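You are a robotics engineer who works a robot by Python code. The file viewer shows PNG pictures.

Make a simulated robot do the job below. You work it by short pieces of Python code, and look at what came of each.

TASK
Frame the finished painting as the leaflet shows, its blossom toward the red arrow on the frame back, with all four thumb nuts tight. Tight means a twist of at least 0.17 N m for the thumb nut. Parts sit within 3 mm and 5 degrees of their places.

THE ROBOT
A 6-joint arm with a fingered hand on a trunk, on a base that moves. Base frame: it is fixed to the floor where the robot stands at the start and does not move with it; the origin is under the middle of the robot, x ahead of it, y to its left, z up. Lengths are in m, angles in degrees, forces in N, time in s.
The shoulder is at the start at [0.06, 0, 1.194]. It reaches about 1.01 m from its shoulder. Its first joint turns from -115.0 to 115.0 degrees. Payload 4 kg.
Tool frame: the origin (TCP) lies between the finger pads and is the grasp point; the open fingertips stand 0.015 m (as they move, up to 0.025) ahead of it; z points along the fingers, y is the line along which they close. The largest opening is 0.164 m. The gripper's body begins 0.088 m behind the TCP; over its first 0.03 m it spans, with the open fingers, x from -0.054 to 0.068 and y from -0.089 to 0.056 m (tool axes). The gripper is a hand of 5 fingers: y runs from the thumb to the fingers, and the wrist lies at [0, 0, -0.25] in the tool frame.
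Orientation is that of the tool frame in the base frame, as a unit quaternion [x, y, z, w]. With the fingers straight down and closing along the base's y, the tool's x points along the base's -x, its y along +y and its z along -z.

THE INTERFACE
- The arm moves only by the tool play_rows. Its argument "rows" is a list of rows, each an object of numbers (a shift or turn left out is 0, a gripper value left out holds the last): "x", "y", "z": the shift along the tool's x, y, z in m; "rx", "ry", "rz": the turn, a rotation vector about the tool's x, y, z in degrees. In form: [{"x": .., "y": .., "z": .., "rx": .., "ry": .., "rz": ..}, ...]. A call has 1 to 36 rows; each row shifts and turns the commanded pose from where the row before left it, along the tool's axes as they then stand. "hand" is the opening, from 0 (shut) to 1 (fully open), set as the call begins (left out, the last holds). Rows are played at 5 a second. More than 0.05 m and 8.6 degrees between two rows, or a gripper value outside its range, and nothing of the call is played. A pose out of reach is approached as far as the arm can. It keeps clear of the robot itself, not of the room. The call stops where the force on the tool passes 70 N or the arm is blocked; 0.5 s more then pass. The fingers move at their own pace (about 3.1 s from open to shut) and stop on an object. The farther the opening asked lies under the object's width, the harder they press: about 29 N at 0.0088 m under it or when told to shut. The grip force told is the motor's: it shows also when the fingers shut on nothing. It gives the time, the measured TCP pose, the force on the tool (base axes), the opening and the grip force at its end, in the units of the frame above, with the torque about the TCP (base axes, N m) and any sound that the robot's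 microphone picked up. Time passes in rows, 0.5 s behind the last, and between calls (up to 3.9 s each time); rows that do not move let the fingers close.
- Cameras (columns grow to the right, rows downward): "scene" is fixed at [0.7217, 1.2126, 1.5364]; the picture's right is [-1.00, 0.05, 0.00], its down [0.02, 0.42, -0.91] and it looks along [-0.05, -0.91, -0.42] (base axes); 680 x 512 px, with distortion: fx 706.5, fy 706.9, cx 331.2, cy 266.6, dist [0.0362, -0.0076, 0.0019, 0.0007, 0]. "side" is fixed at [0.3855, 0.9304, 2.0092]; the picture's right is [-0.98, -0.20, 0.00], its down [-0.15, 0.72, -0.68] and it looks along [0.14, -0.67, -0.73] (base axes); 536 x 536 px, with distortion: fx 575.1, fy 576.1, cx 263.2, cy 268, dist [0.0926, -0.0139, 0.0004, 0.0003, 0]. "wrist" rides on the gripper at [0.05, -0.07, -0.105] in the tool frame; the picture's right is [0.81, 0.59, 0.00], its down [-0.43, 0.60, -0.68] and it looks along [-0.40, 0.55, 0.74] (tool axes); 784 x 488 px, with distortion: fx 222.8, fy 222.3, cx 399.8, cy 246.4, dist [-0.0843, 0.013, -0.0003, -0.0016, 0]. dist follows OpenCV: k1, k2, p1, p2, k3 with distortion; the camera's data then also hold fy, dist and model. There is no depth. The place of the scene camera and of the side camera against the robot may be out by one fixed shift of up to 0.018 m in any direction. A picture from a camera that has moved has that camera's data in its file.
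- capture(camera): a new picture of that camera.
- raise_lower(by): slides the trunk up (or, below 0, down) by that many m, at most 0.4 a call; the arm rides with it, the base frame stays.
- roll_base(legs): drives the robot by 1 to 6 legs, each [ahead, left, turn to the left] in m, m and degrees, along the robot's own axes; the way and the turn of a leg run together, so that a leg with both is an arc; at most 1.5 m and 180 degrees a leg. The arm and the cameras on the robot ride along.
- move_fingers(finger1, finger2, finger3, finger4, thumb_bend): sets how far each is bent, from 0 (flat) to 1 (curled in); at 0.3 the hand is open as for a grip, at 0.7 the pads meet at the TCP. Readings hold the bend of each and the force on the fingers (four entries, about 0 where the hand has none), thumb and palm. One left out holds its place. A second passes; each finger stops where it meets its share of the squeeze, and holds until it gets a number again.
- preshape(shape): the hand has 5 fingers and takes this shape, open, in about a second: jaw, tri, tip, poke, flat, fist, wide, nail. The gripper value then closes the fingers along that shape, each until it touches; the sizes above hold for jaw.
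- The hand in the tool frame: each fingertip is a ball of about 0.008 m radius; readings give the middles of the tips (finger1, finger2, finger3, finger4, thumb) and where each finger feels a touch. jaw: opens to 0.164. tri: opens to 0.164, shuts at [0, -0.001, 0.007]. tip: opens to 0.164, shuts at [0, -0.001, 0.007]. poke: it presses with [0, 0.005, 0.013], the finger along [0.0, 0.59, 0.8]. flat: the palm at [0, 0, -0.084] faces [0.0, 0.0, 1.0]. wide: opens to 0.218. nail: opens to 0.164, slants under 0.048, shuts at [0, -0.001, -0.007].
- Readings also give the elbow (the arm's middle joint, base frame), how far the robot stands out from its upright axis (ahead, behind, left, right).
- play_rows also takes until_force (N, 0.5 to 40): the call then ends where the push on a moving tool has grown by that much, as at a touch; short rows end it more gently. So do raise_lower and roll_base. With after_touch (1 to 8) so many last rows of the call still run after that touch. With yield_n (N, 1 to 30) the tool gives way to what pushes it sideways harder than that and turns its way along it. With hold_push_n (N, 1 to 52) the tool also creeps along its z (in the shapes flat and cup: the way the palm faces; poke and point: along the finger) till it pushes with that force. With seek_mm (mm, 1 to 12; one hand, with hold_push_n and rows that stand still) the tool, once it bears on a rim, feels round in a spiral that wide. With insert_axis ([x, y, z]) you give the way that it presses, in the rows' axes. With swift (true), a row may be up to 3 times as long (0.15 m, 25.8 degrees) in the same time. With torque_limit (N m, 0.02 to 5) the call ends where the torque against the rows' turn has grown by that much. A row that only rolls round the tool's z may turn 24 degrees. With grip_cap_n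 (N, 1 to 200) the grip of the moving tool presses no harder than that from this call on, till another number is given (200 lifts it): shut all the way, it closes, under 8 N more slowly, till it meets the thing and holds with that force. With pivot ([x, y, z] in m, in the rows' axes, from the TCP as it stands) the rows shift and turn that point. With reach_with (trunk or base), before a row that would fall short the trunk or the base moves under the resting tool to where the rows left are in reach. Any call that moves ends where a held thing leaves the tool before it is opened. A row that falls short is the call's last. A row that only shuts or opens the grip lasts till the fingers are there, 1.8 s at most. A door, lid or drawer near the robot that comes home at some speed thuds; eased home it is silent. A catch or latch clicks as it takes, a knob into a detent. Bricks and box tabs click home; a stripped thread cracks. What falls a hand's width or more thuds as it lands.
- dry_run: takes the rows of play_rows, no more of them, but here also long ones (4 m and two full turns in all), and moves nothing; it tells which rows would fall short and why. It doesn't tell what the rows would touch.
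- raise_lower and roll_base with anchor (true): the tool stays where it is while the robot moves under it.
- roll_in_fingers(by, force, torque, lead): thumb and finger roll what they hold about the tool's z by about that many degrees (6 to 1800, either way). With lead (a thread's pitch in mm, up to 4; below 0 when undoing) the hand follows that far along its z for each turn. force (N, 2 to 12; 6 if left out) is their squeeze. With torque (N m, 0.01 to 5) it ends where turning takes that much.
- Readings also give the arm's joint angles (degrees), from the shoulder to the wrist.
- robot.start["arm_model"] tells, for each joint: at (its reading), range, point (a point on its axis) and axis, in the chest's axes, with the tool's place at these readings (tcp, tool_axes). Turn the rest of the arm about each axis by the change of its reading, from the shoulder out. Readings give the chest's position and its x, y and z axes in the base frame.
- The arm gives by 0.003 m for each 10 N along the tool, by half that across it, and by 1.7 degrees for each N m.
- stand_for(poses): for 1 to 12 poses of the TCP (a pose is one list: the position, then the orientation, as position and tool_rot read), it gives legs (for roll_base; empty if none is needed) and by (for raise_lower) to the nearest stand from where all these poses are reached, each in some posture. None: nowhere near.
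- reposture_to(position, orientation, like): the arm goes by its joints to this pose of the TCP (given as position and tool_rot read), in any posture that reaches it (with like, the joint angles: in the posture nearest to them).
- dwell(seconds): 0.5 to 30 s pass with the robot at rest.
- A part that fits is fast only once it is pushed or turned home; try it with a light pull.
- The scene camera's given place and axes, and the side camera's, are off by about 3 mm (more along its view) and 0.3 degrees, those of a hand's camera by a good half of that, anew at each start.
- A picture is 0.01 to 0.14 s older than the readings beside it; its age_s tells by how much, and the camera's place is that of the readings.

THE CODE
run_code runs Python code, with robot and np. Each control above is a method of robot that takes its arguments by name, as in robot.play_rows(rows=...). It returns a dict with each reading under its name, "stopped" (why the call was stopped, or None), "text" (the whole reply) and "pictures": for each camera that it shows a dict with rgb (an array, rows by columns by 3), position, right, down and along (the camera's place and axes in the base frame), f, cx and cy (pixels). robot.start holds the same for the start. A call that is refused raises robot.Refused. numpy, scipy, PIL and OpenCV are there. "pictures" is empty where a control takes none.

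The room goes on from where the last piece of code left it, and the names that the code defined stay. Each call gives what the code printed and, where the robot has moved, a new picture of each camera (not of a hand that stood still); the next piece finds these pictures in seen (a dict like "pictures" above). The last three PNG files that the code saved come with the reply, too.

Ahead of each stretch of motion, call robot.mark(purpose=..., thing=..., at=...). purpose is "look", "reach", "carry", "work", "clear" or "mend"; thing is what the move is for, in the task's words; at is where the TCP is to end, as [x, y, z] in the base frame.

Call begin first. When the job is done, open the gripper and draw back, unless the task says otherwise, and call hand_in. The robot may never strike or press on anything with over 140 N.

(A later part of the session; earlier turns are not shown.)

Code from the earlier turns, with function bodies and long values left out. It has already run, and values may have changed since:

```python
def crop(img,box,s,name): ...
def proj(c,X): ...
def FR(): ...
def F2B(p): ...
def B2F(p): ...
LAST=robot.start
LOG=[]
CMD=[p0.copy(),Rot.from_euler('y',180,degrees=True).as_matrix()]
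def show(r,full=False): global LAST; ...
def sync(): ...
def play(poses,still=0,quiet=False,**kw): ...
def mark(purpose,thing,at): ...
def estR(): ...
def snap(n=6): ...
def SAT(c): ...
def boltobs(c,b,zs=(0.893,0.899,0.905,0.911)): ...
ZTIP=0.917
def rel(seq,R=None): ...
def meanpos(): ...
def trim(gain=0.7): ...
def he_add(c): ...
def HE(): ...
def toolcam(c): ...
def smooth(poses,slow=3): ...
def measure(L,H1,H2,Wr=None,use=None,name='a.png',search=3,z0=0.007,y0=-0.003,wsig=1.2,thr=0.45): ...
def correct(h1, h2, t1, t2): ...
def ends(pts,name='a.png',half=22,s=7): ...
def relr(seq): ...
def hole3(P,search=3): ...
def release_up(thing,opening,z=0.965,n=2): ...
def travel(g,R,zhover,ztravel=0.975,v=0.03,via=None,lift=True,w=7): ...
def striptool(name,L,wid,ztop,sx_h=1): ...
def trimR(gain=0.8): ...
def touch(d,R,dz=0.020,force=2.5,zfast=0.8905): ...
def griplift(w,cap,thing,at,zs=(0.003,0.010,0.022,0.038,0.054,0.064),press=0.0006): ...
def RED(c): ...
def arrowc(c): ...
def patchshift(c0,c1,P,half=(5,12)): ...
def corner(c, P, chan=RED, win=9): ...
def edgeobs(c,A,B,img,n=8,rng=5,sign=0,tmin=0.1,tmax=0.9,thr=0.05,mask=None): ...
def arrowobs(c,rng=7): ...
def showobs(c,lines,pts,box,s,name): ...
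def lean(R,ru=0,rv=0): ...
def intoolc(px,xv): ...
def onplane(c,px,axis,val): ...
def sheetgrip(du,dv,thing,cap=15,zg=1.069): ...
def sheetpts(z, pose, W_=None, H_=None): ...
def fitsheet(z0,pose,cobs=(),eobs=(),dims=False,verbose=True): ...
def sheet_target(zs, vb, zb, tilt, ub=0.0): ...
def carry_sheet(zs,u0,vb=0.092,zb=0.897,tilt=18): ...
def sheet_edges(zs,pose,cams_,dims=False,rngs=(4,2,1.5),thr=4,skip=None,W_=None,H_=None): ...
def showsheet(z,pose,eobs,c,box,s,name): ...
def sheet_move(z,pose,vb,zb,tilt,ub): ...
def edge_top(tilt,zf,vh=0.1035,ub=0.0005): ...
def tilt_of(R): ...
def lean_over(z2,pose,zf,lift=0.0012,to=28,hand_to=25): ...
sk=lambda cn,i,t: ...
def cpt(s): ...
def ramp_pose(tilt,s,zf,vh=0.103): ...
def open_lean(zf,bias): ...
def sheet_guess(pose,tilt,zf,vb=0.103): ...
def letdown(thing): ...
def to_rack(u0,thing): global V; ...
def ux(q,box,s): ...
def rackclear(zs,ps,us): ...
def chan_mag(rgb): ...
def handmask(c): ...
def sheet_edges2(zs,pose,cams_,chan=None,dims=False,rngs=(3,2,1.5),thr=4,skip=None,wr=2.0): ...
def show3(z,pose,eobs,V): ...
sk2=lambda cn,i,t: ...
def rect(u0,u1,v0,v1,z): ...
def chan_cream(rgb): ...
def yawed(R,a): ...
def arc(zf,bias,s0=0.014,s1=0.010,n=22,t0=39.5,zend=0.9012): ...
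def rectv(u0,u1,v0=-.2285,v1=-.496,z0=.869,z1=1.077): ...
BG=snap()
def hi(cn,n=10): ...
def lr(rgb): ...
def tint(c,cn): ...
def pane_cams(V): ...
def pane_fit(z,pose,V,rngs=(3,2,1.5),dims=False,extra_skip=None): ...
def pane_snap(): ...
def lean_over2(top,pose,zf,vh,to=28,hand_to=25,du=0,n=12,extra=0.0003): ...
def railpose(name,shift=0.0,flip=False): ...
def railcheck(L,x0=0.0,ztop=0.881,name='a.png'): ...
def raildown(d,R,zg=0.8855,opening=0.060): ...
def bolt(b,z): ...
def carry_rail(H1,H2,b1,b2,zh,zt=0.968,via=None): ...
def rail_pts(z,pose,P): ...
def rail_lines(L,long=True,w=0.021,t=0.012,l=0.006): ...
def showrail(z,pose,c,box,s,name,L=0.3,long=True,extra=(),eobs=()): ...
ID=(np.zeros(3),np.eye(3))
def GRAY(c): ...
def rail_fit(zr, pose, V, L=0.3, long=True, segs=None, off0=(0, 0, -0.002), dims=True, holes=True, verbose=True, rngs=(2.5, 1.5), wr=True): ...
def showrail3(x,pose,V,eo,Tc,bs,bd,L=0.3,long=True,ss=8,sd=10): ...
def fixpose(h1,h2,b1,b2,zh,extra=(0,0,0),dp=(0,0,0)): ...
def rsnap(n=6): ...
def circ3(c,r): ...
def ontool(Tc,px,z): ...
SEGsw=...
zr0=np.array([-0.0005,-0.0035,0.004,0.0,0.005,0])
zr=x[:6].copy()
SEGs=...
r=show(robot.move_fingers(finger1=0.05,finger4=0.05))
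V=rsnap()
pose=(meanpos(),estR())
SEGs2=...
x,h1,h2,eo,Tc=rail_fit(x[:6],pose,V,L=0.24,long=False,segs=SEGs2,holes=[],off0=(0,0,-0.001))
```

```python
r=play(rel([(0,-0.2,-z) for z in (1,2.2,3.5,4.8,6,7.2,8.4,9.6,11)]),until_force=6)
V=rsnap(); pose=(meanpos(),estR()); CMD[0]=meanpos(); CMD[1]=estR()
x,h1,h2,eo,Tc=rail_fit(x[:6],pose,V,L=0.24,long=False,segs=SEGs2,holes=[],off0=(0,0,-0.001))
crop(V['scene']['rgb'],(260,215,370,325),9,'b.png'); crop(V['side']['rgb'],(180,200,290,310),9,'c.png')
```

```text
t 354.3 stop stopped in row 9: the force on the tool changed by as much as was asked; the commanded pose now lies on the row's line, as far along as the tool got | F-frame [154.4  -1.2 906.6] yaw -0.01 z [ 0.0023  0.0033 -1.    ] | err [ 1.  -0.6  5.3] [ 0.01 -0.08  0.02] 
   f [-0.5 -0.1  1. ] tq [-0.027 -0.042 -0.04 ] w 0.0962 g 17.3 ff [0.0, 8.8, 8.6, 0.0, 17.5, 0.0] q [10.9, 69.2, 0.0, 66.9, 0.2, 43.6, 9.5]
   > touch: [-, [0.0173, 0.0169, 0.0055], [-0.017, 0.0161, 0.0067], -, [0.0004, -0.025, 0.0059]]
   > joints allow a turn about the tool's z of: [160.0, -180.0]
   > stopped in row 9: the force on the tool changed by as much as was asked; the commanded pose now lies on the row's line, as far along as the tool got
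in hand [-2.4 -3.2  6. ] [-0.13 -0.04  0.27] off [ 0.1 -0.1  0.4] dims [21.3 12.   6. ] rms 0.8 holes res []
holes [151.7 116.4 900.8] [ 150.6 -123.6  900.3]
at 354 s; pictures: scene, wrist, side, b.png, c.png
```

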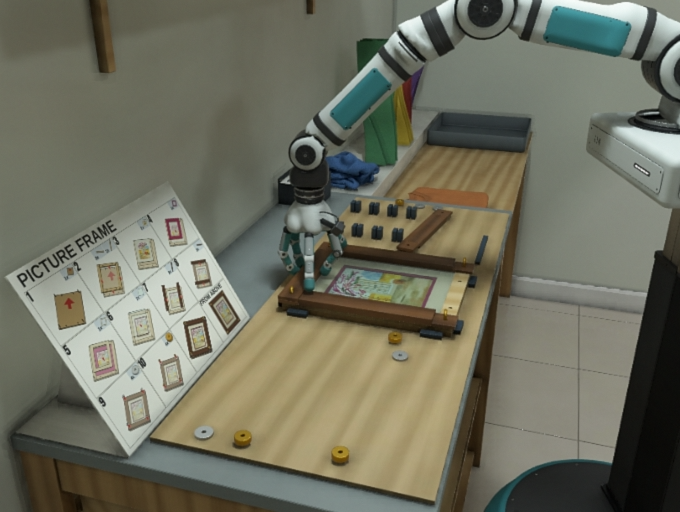

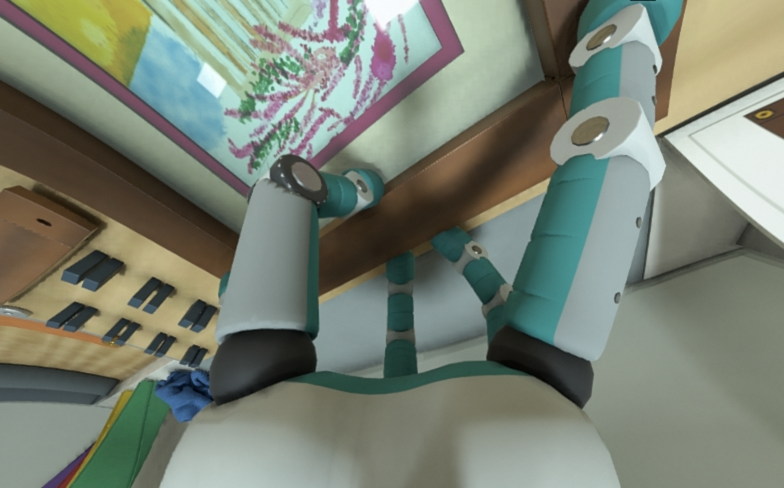

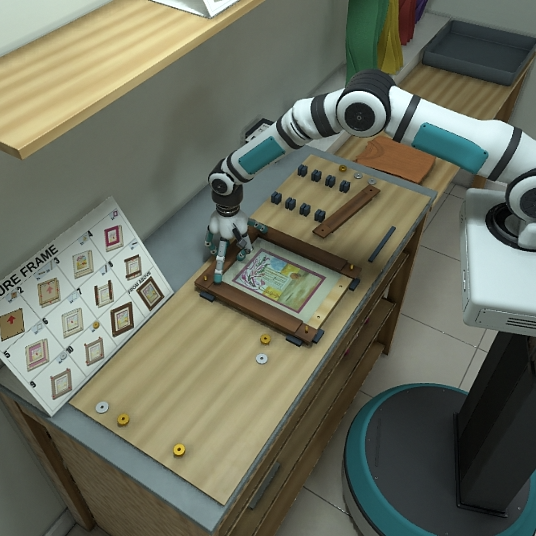

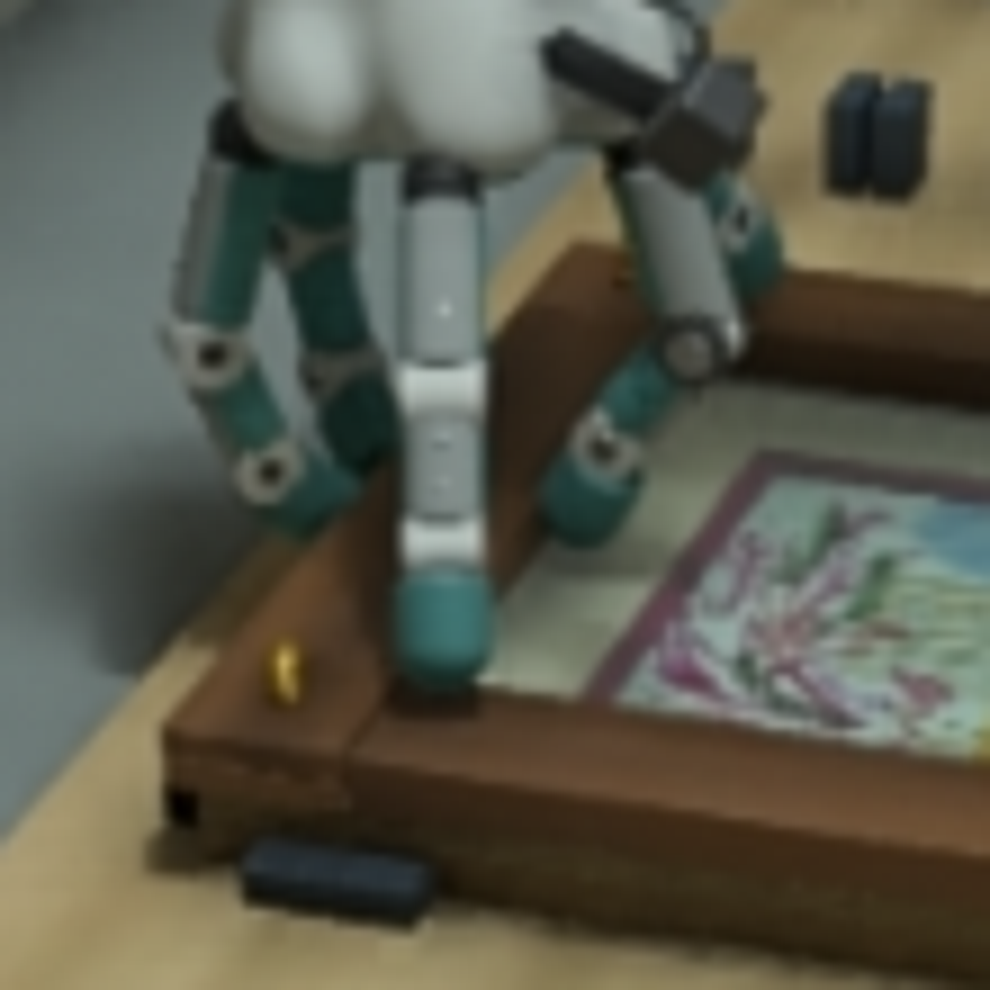

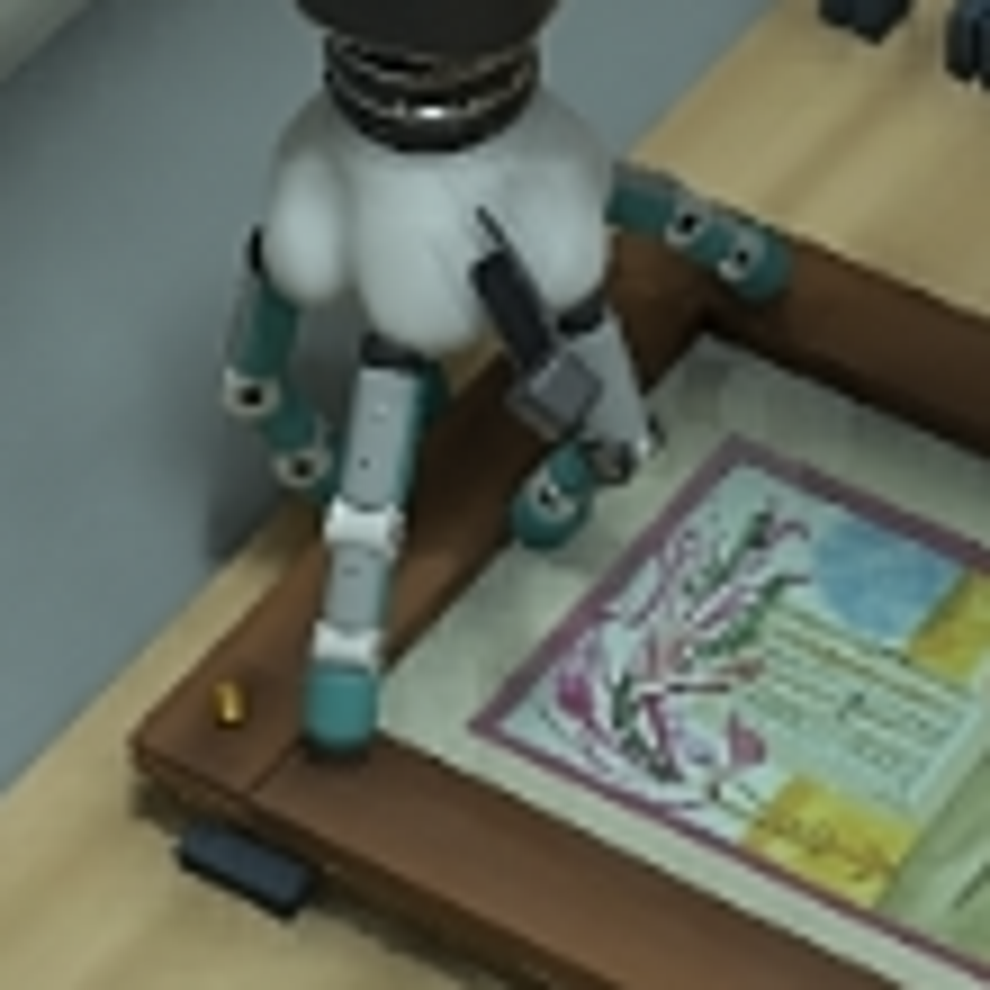

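```python
g,Rg=railpose('SR2'); g=g+FR()@np.array([-0.0007,-0.0007,0])
release_up('short rail',0.060,n=2)
print(LAST['shape'],LAST['fingertips'])
mark('reach','short rail',g)
r=play(travel(g,Rg,0.917,ztravel=0.962),still=1); trim(); trimR()
V=snap(); he_add(V['wrist']); Tc,zt=railcheck(0.24,0,ztop=0.8825)
```

```text
SR2 grip [ -23.  -349.9  885.7] yaw -9.51
t 355.8 stop None | F-frame [154.2  -1.1 906.1] yaw -0.01 z [-0.0005  0.0028 -1.    ] | err [0.1 0.1 0. ] [-0.01  0.18 -0.01] 
   f [-0.2  0.3  0.5] tq [-0.009 -0.004  0.01 ] w 0.0611 g 0.0 ff [0.1, 0.1, 0.0, 0.0, 0.0, 0.1] q [10.9, 69.2, 0.0, 66.9, 0.3, 43.6, 9.4]
   > mean force: [-0.07, -0.08, 0.52]
   > joints allow a turn about the tool's z of: [160.0, -180.0]
tri [[0.1134, -0.037, -0.0103], [0.0222, 0.0305, 0.0068], [-0.0229, 0.0319, 0.0068], [-0.1131, -0.0371, -0.0112], [-0.0001, -0.0386, 0.0064]]
ik: maxerr 0.000 min [ 11.  47.   0.  68.   0.  27. -18.] max [ 48.  68.   0. 102.   0.  46.   9.] step [3. 3. 0. 5. 0. 2. 2.] n 23
t 361.3 stop None | F-frame [ -24.6 -349.1  916.5] yaw -9.49 z [-0.0015  0.0013 -1.    ] | err [-0.8  1.5 -0.5] [0.07 0.09 0.02] 
   f [-0.8 -0.5 -0.6] tq [-0.011  0.028  0.   ] w 0.061 g 0.1 ff [0.0, 0.1, 0.0, 0.0, 0.0, 0.1] q [47.5, 53.6, 0.0, 99.8, 0.0, 26.6, -17.4]
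   > joints allow a turn about the tool's z of: [190.0, -150.0]
[[0.1134, -0.037, -0.0103], [0.0222, 0.0305, 0.0068], [-0.0229, 0.0319, 0.0068], [-0.1131, -0.0371, -0.0112], [-0.0001, -0.0386, 0.0064]]
at 361 s; pictures: scene, wrist, side, a.png
```

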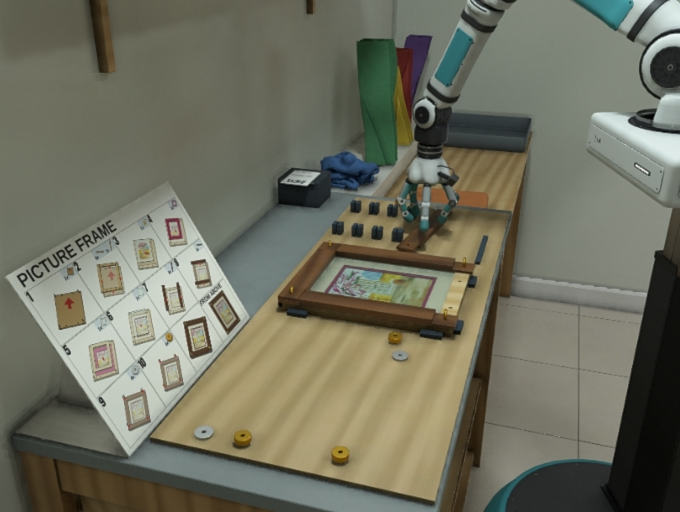

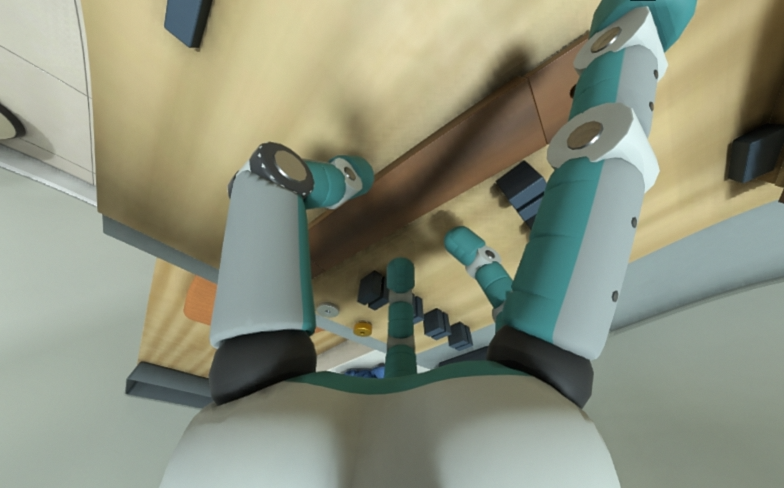

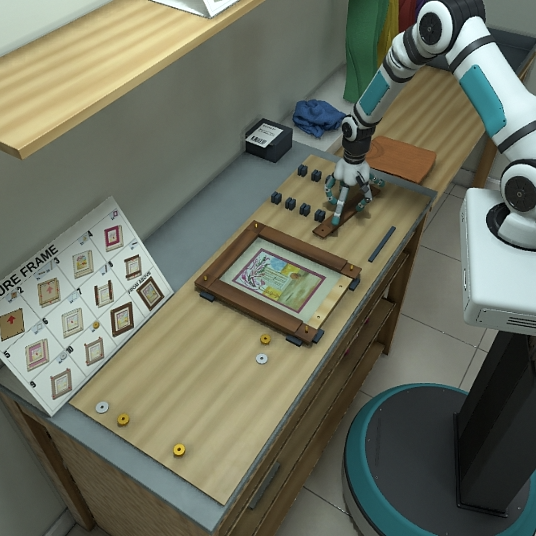

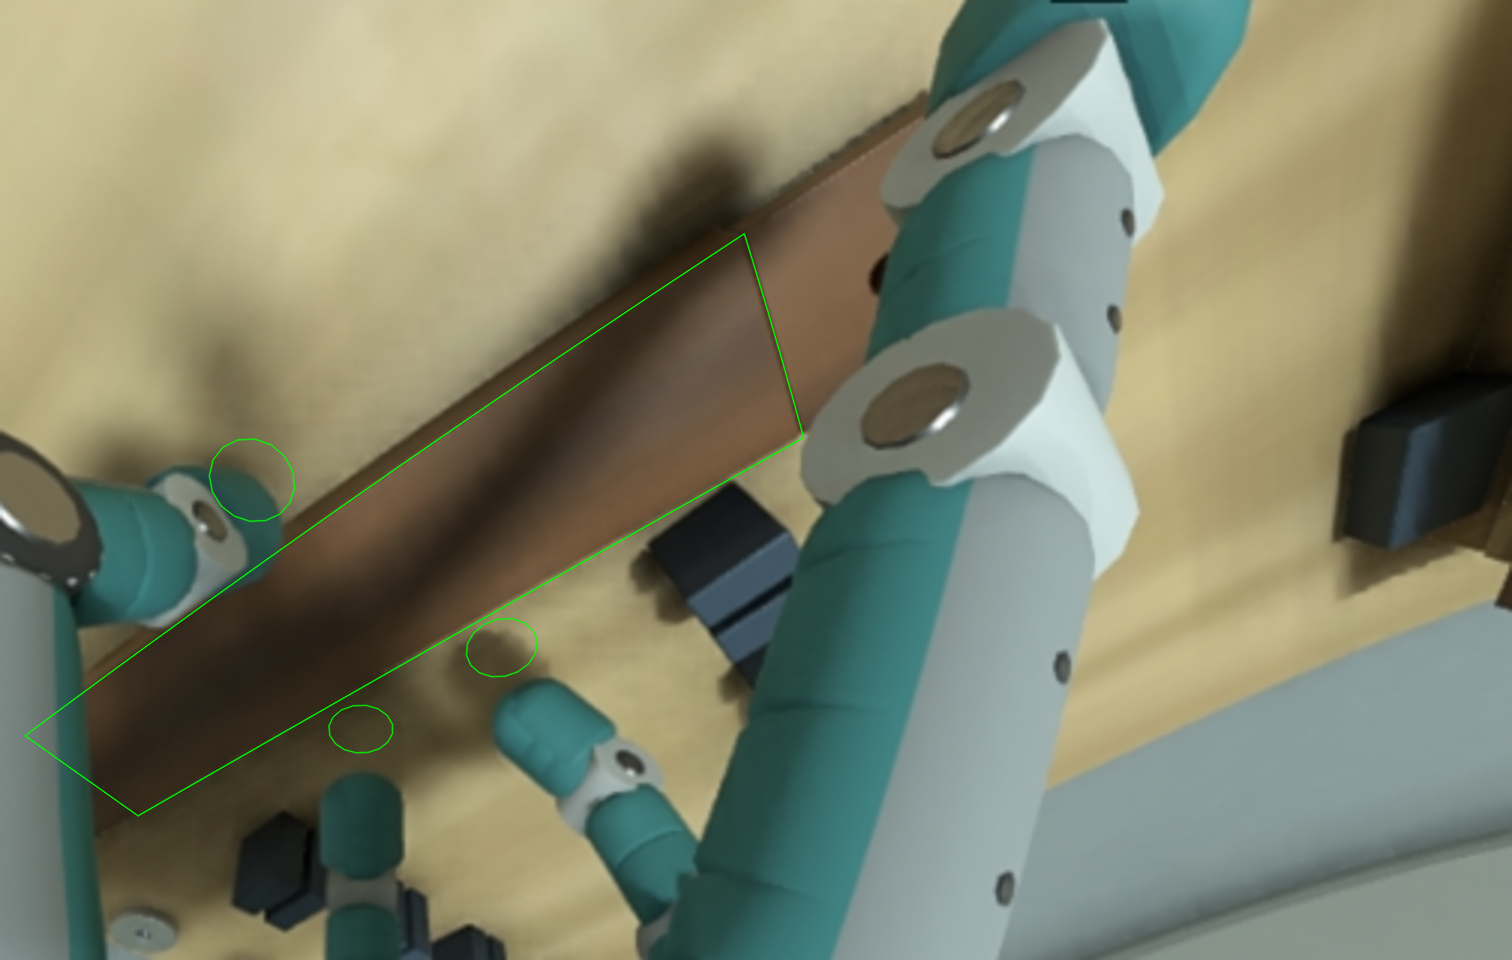

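```python
zb=meanpos()[2]-0.899
for q in [(690,597),(785,530),(712,630)]:
    print(np.round(ontool(Tc,ux(q,(280,0,784,320),3),zb)*1000,1))
for q in [(650,545),(735,482)]:
    print(np.round(ontool(Tc,ux(q,(280,0,784,320),3),zb+0.030)*1000,1))
VR_sr2=V['wrist']
```

```text
[64.8 28.2 17.7]
[85.7 24.3 17.7]
[66.2 39.2 17.7]
[64.8 32.1 47.7]
[87.4 28.2 47.7]
at 361 s; pictures: none, as the robot has not moved
```

```python
r=raildown((-0.2,-0.3),Rg,zg=0.8865,opening=None)
if r['stopped']: raise SystemExit('stopped')
print(np.round(B2F(meanpos())*1000,1))
r=griplift(0.042,16,'short rail',F2B([-0.146,0,0.905]),press=0)
V=rsnap(); he_add(V['wrist']); pose=(meanpos(),estR())
x,h1,h2,eo,Tc=rail_fit(zr0,pose,V,L=0.24,long=False,segs=SEGsw+[('scene','e1',[.2,.5,.8]),('side','e1',[.2,.5,.8]),('side','e2',[.2,.5,.8])],holes=[('wrist','h1'),('scene','h1'),('side','h1')],off0=(0,0,-0.0005))
showrail3(x,pose,V,eo,Tc,(380,160,470,250),(305,140,395,230),0.24,False,ss=8,sd=8)
```

```text
t 363.1 stop None | F-frame [ -24.  -351.3  886.5] yaw -9.49 z [-0.0015  0.0013 -1.    ] | err [ 0.2 -1.5  0.4] [0.07 0.09 0.02] 
   f [-0.3 -1.2 -0.6] tq [0.025 0.02  0.01 ] w 0.061 g 0.1 ff [0.1, 0.1, 0.0, 0.1, 0.0, 0.0] q [47.6, 57.8, 0.0, 97.5, 0.0, 24.6, -17.5]
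   > joints allow a turn about the tool's z of: [190.0, -150.0]
[ -23.5 -350.8  886.7]
t 366.1 stop None | F-frame [ -25.  -350.7  950.5] yaw -9.49 z [-0.0015  0.0013 -1.    ] | err [-0.8 -0.9  0.4] [0.07 0.09 0.02] 
   f [ 0.4  0.  -0.9] tq [ 0.044 -0.005  0.03 ] w 0.0435 g 15.8 ff [1.4, 8.4, 9.6, 1.6, 15.0, 0.0] q [47.6, 49.0, 0.0, 101.8, 0.0, 29.2, -17.5]
   > touch: [[0.0935, -0.0256, 0.0033], [0.0148, 0.0171, 0.0053], [-0.0142, 0.0173, 0.0051], [-0.09, -0.0246, 0.0031], [0.0003, -0.0258, 0.0067]]
   > joints allow a turn about the tool's z of: [190.0, -150.0]
[[0.0944, -0.0318, 0.0028], [0.0154, 0.0233, 0.0062], [-0.0148, 0.0231, 0.0057], [-0.0908, -0.0313, 0.004], [0.0, -0.0298, 0.0054]]
in hand [ 1.9 -4.4  3.5] [-0.33 -0.5  -0.14] off [ 0.5 -0.6 -0.4] dims [21. 12.  6.] rms 1.1 holes res [-0.8 -0.5  0.4 -0.  -0.4  0.2]
holes [  -8.6 -229.9  946. ] [ -47.6 -466.7  948. ]
at 366 s; pictures: scene, wrist, side, a.png, b.png, c.png
```

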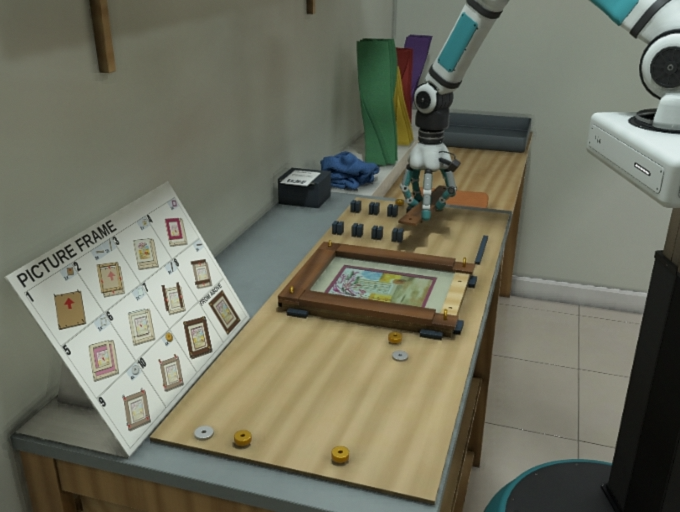

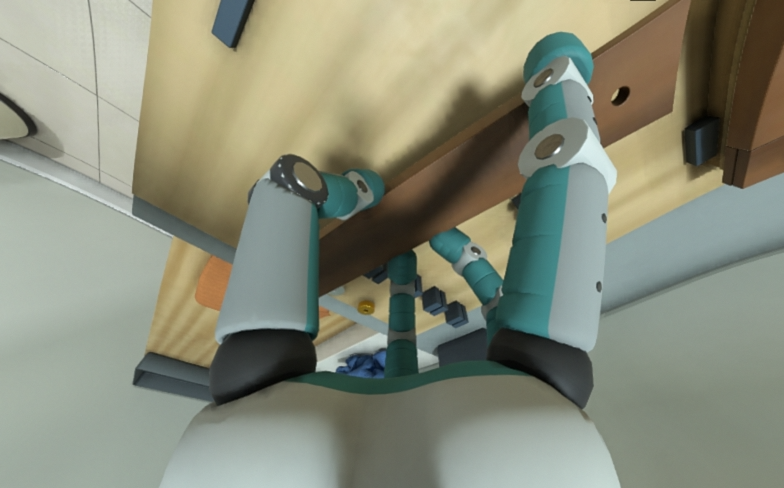

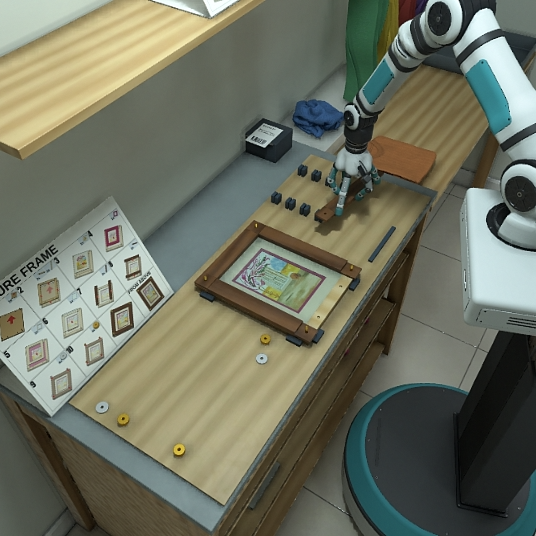

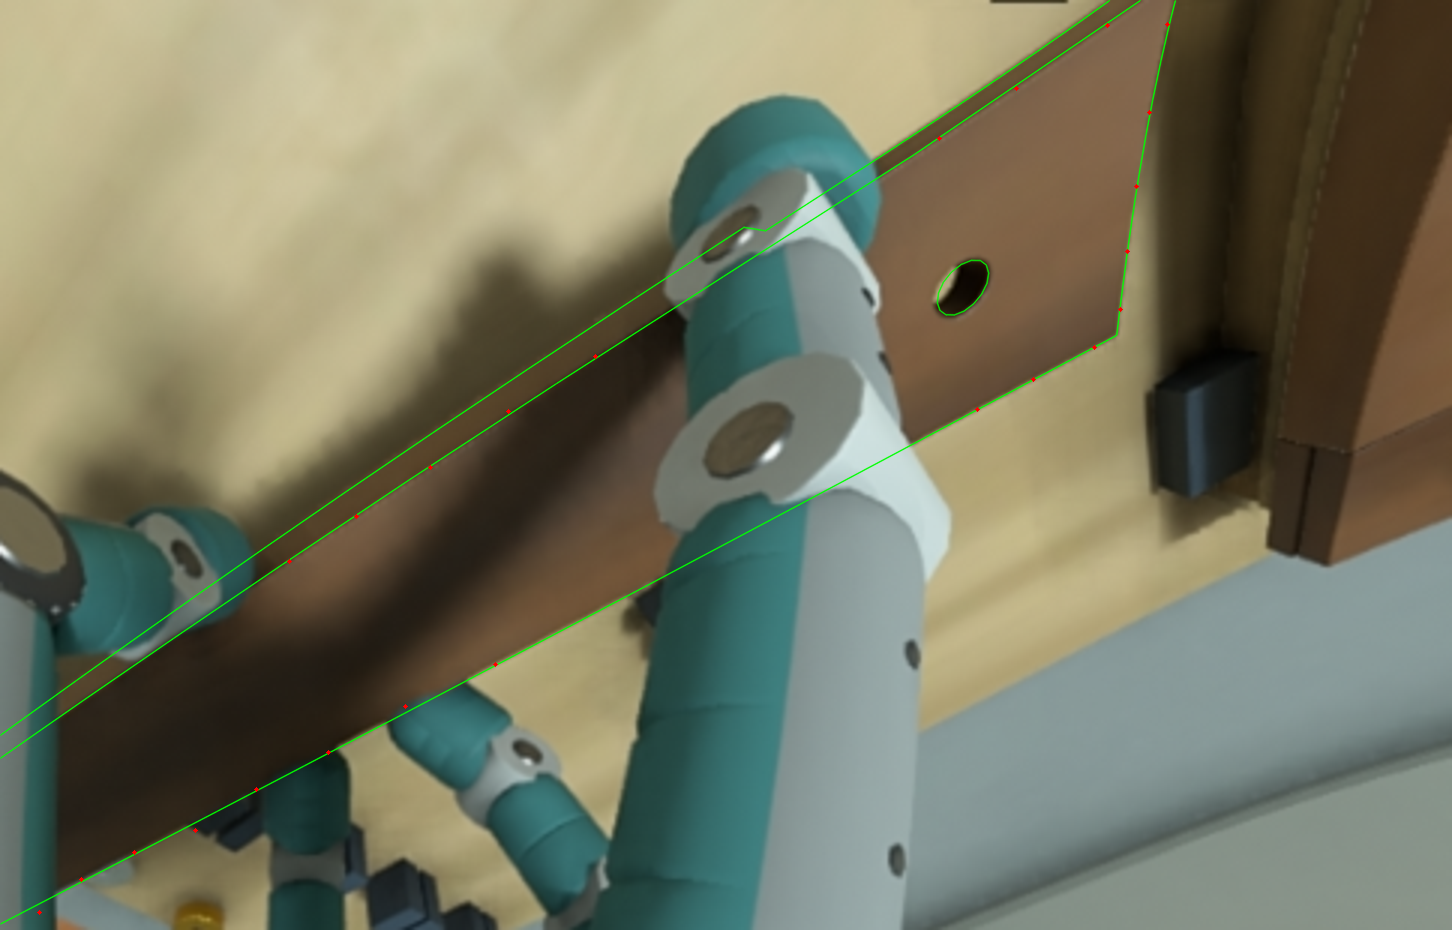

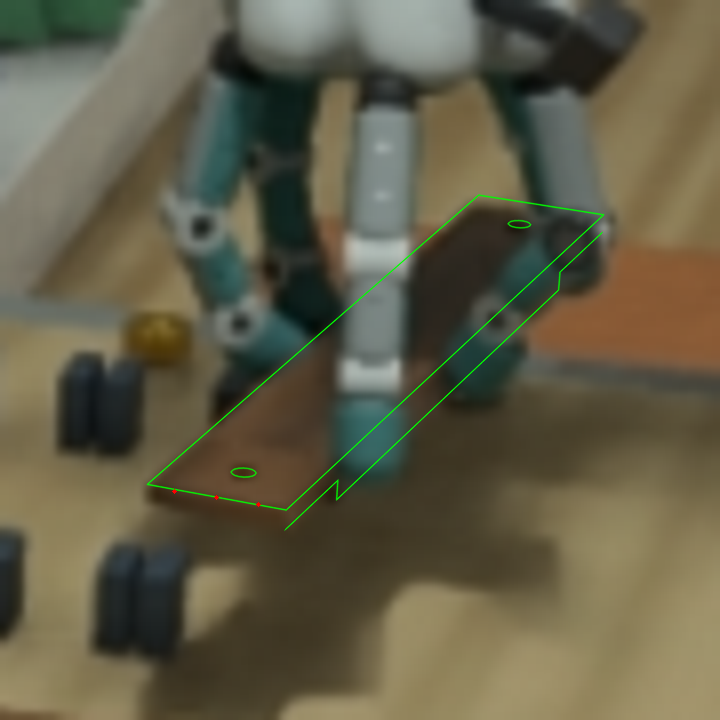

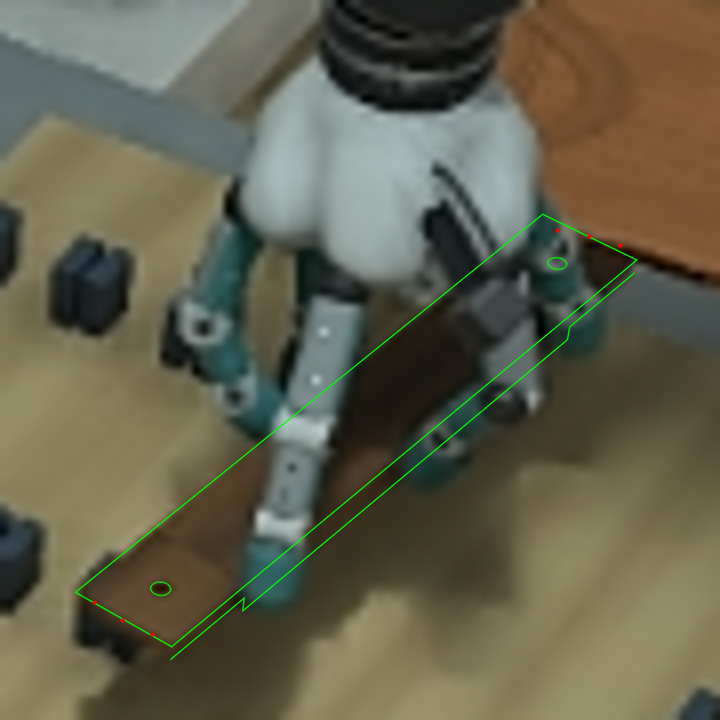

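```python
zr=np.array([0.0014,-0.0043,0.004,0,0,np.radians(-0.14)])
H1,H2=rail_pts(zr,ID,[[0.12,0,0.0],[-0.12,0,0.0]])
H1[0]+=0.0008;H2[0]+=0.0008
ps=carry_rail(H1,H2,'d','b',ZTIP+0.0115,zt=0.962)
r=play(ps,still=1); trim(); trimR()
V=rsnap(); he_add(V['wrist']); pose=(meanpos(),estR())
x,h1,h2,eo,Tc=rail_fit(zr,pose,V,L=0.24,long=False,segs=SEGsw+[('scene','e1',[.2,.5,.8]),('side','e1',[.2,.5,.8])],holes=[('wrist','h1'),('scene','h1'),('side','h1')],off0=(0,0,-0.0005))
showrail3(x,pose,V,eo,Tc,(405,235,515,345),(280,240,390,350),0.24,False,ss=9,sd=9)
```

```text
ik: maxerr 0.000 min [  3.  35.   0. 103.  -0.   9. -17.] max [ 47.  49.   0. 132.   0.  29.  18.] step [4. 2. 0. 3. 0. 2. 3.] n 23
yaw -0.1399999999999986
t 371.6 stop None | F-frame [-146.7   -2.3  933.4] yaw -0.42 z [-0.0028 -0.0005 -1.    ] | err [-1.  -0.1  0.9] [-0.03  0.16 -0.28] 
   f [-0.4 -0.7 -0.6] tq [ 0.011 -0.028  0.01 ] w 0.0441 g 15.9 ff [1.7, 9.0, 10.5, 1.8, 16.1, 0.0] q [3.2, 40.5, 0.0, 130.3, 1.0, 9.3, 16.6]
   > touch: [[0.0913, -0.0252, 0.0028], [0.0158, 0.017, 0.0068], [-0.0156, 0.0174, 0.0063], [-0.0898, -0.0254, 0.0014], [0.0003, -0.0257, 0.0055]]
   > joints allow a turn about the tool's z of: [160.0, -190.0]
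in hand [ 1.4 -4.1  4.5] [-0.45 -0.15  0.03] off [ 0.3 -0.6 -0.7] dims [21.1 12.   6. ] rms 0.8 holes res [-0.3  1.   0.5  0.5 -1.1  0.3]
holes [-149.4  118.1  927.7] [-150.9 -121.9  928.2]
at 372 s; pictures: scene, wrist, side, a.png, b.png, c.png
```

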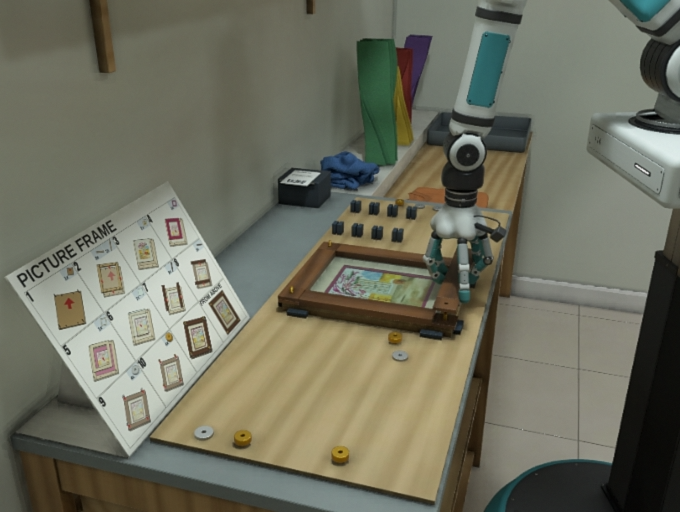

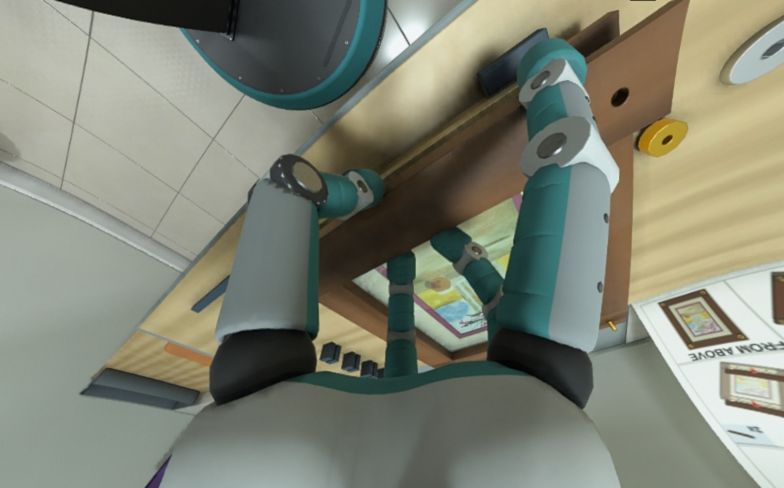

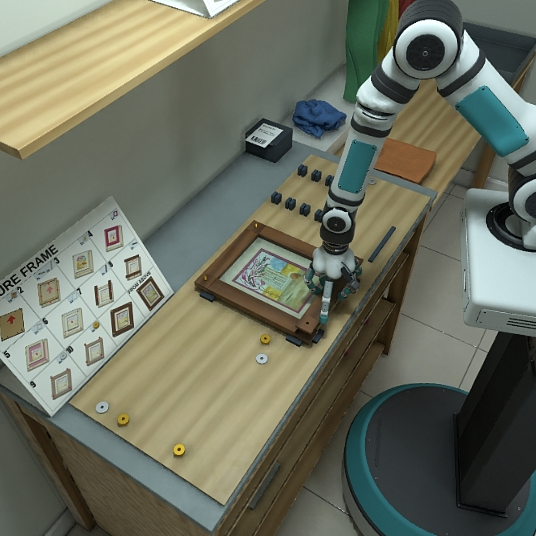

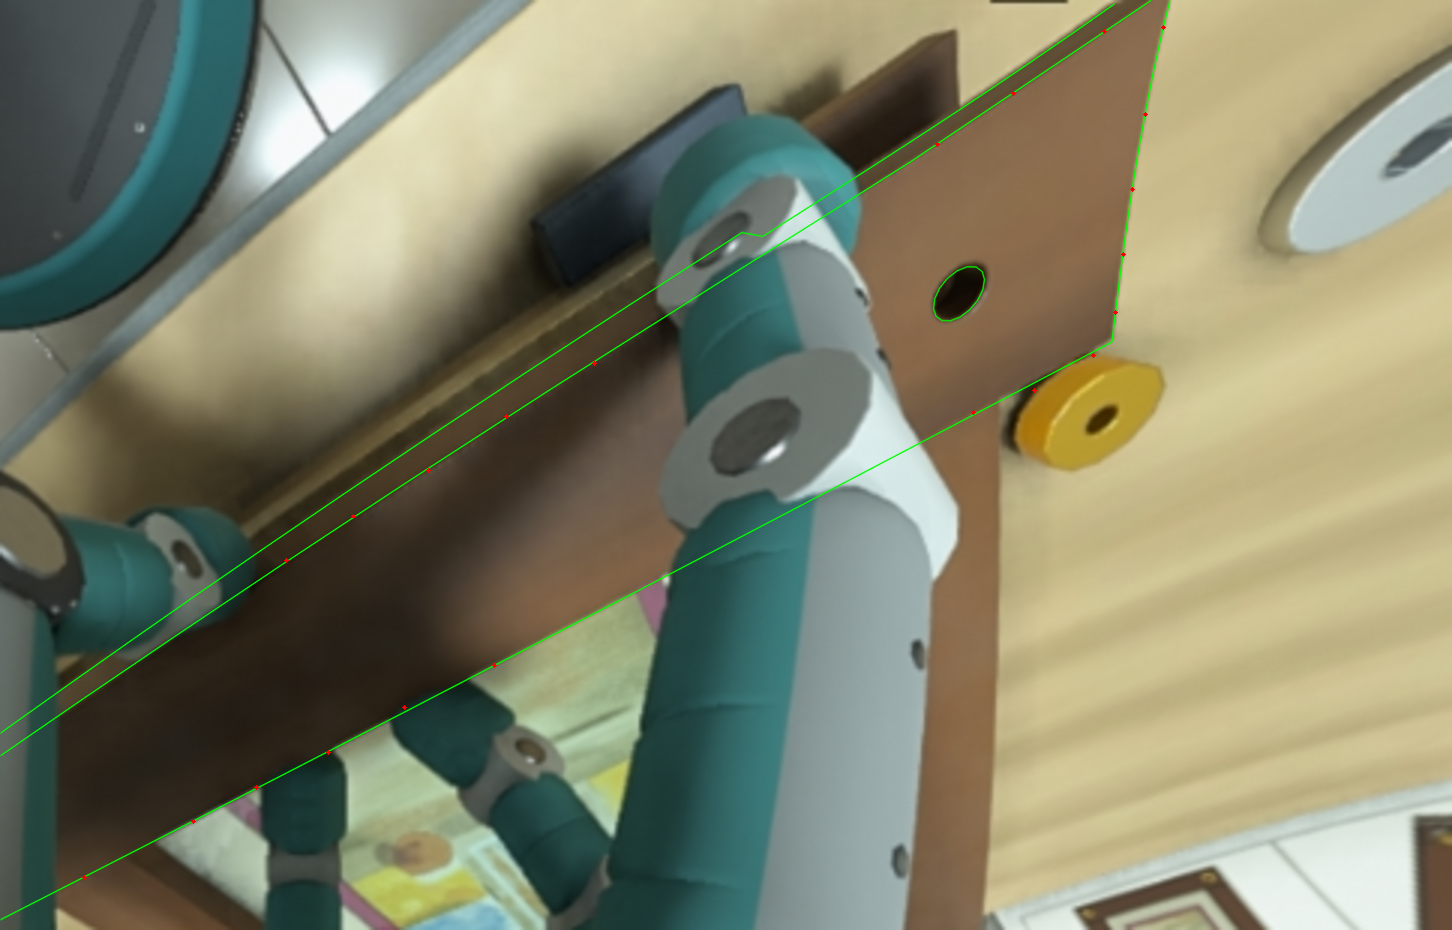

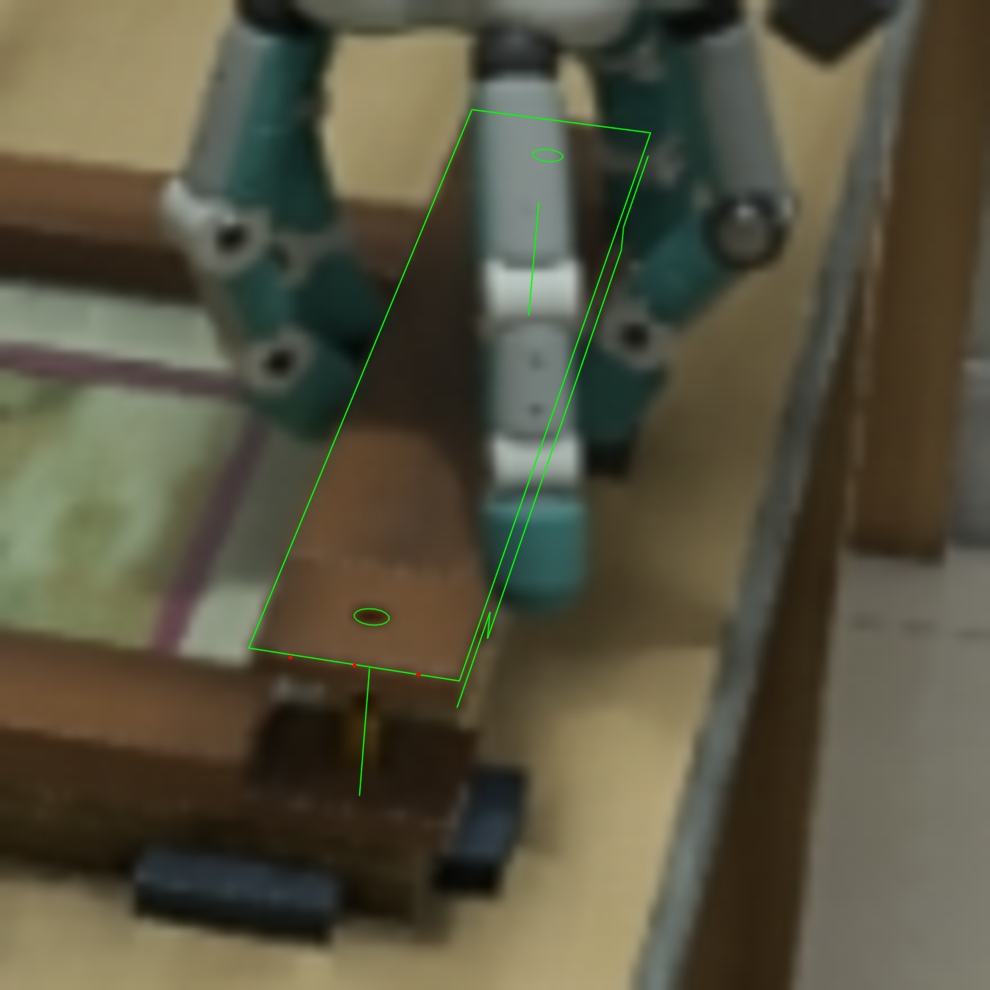

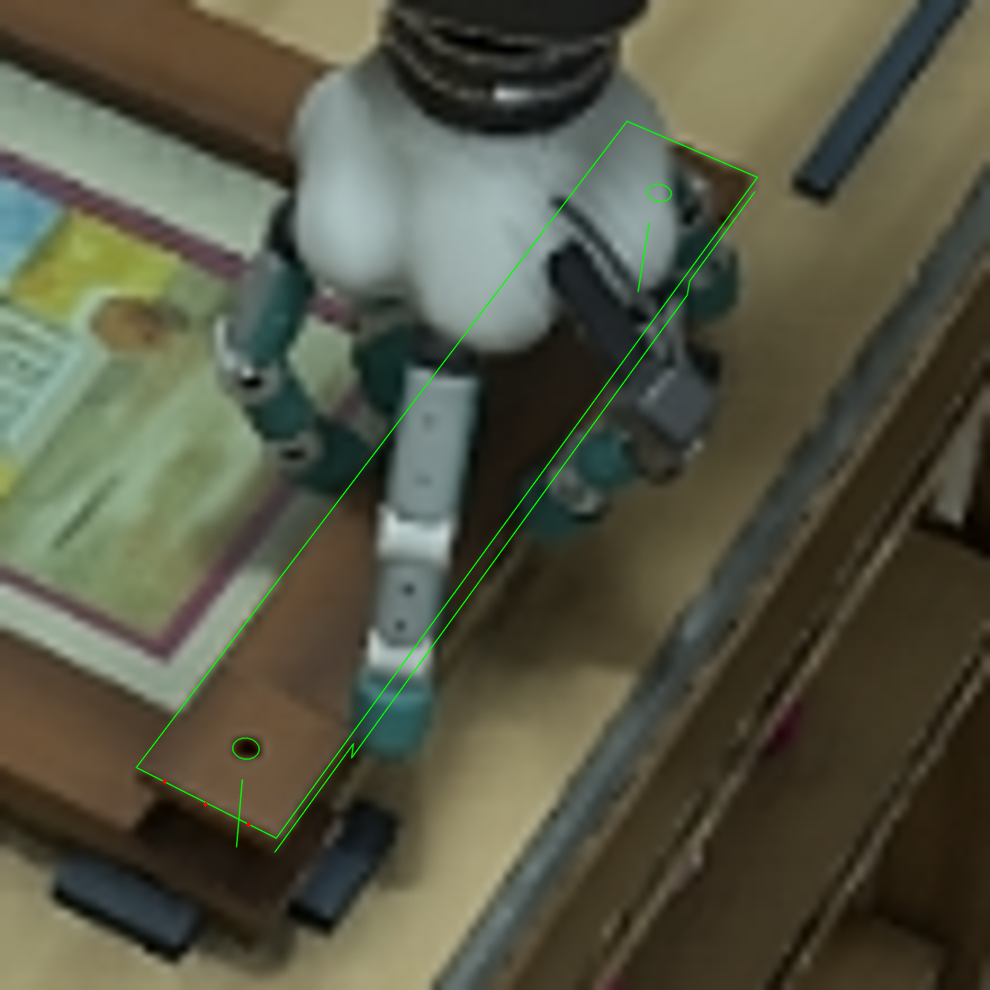

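```python
SEGs3=SEGsw+[('scene','e1',[.2,.5,.8]),('scene','ft',[0.02,0.06,0.1,0.7,0.76,0.82,0.88,0.92]),('scene','nt',[0.93,0.97]),('side','e2',[.1,.25,.4,.55]),('side','ft',[0.66,0.72,0.78,0.84,0.88]),('side','nt',[0.015,0.035,0.055]),('side','e1',[.2,.5,.8])]
x,h1,h2,eo,Tc=rail_fit(zr,pose,V,L=0.24,long=False,segs=SEGs3,holes=[('wrist','h1'),('scene','h1'),('side','h1')],off0=(0,0,-0.0005))
showrail3(x,pose,V,eo,Tc,(405,235,515,345),(280,240,390,350),0.24,False,ss=9,sd=9)
for b in 'abcd':
    for cn in ['scene','side']:
        o=boltobs(BG[cn],b,zs=(0.896,0.901,0.906,0.911))
        s=[]
        for P,q,n,w in o:
            side=np.cross(P-BG[cn]['position'],[0,0,1.]); side/=np.linalg.norm(side)
            k=(proj(BG[cn],P+side*0.001)-proj(BG[cn],P))@n
            s.append((q-proj(BG[cn],P))@n/k)
        print(b,cn,np.round(s,2),'dir',np.round(side@FR(),2))
```

```text
in hand [ 1.4 -4.1  4.5] [-0.43 -0.12 -0.01] off [ 0.4 -0.6 -0.8] dims [21.1 12.   6. ] rms 0.84 holes res [-0.3  0.9  0.2  0.7 -1.4  0.3]
holes [-149.3  118.1  927.6] [-150.6 -121.9  928. ]
a scene [0.7  0.58 0.13] dir [-0.95 -0.31  0.  ]
a side [ 1.11  0.54 -0.88] dir [-0.83 -0.55  0.  ]
b scene [ 0.33  0.84  0.11 -0.1 ] dir [-0.99 -0.11  0.  ]
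b side [0.51 0.76] dir [-0.94 -0.34  0.  ]
c scene [-0.08 -0.08 -0.77] dir [-0.93 -0.36  0.  ]
c side [0.09 0.08 0.33] dir [-0.75 -0.66  0.  ]
d scene [-0.39 -0.39 -1.2 ] dir [-0.99 -0.13  0.  ]
d side [-0.25 -0.26] dir [-0.9  -0.43  0.  ]
at 372 s; pictures: a.png, b.png, c.png
```

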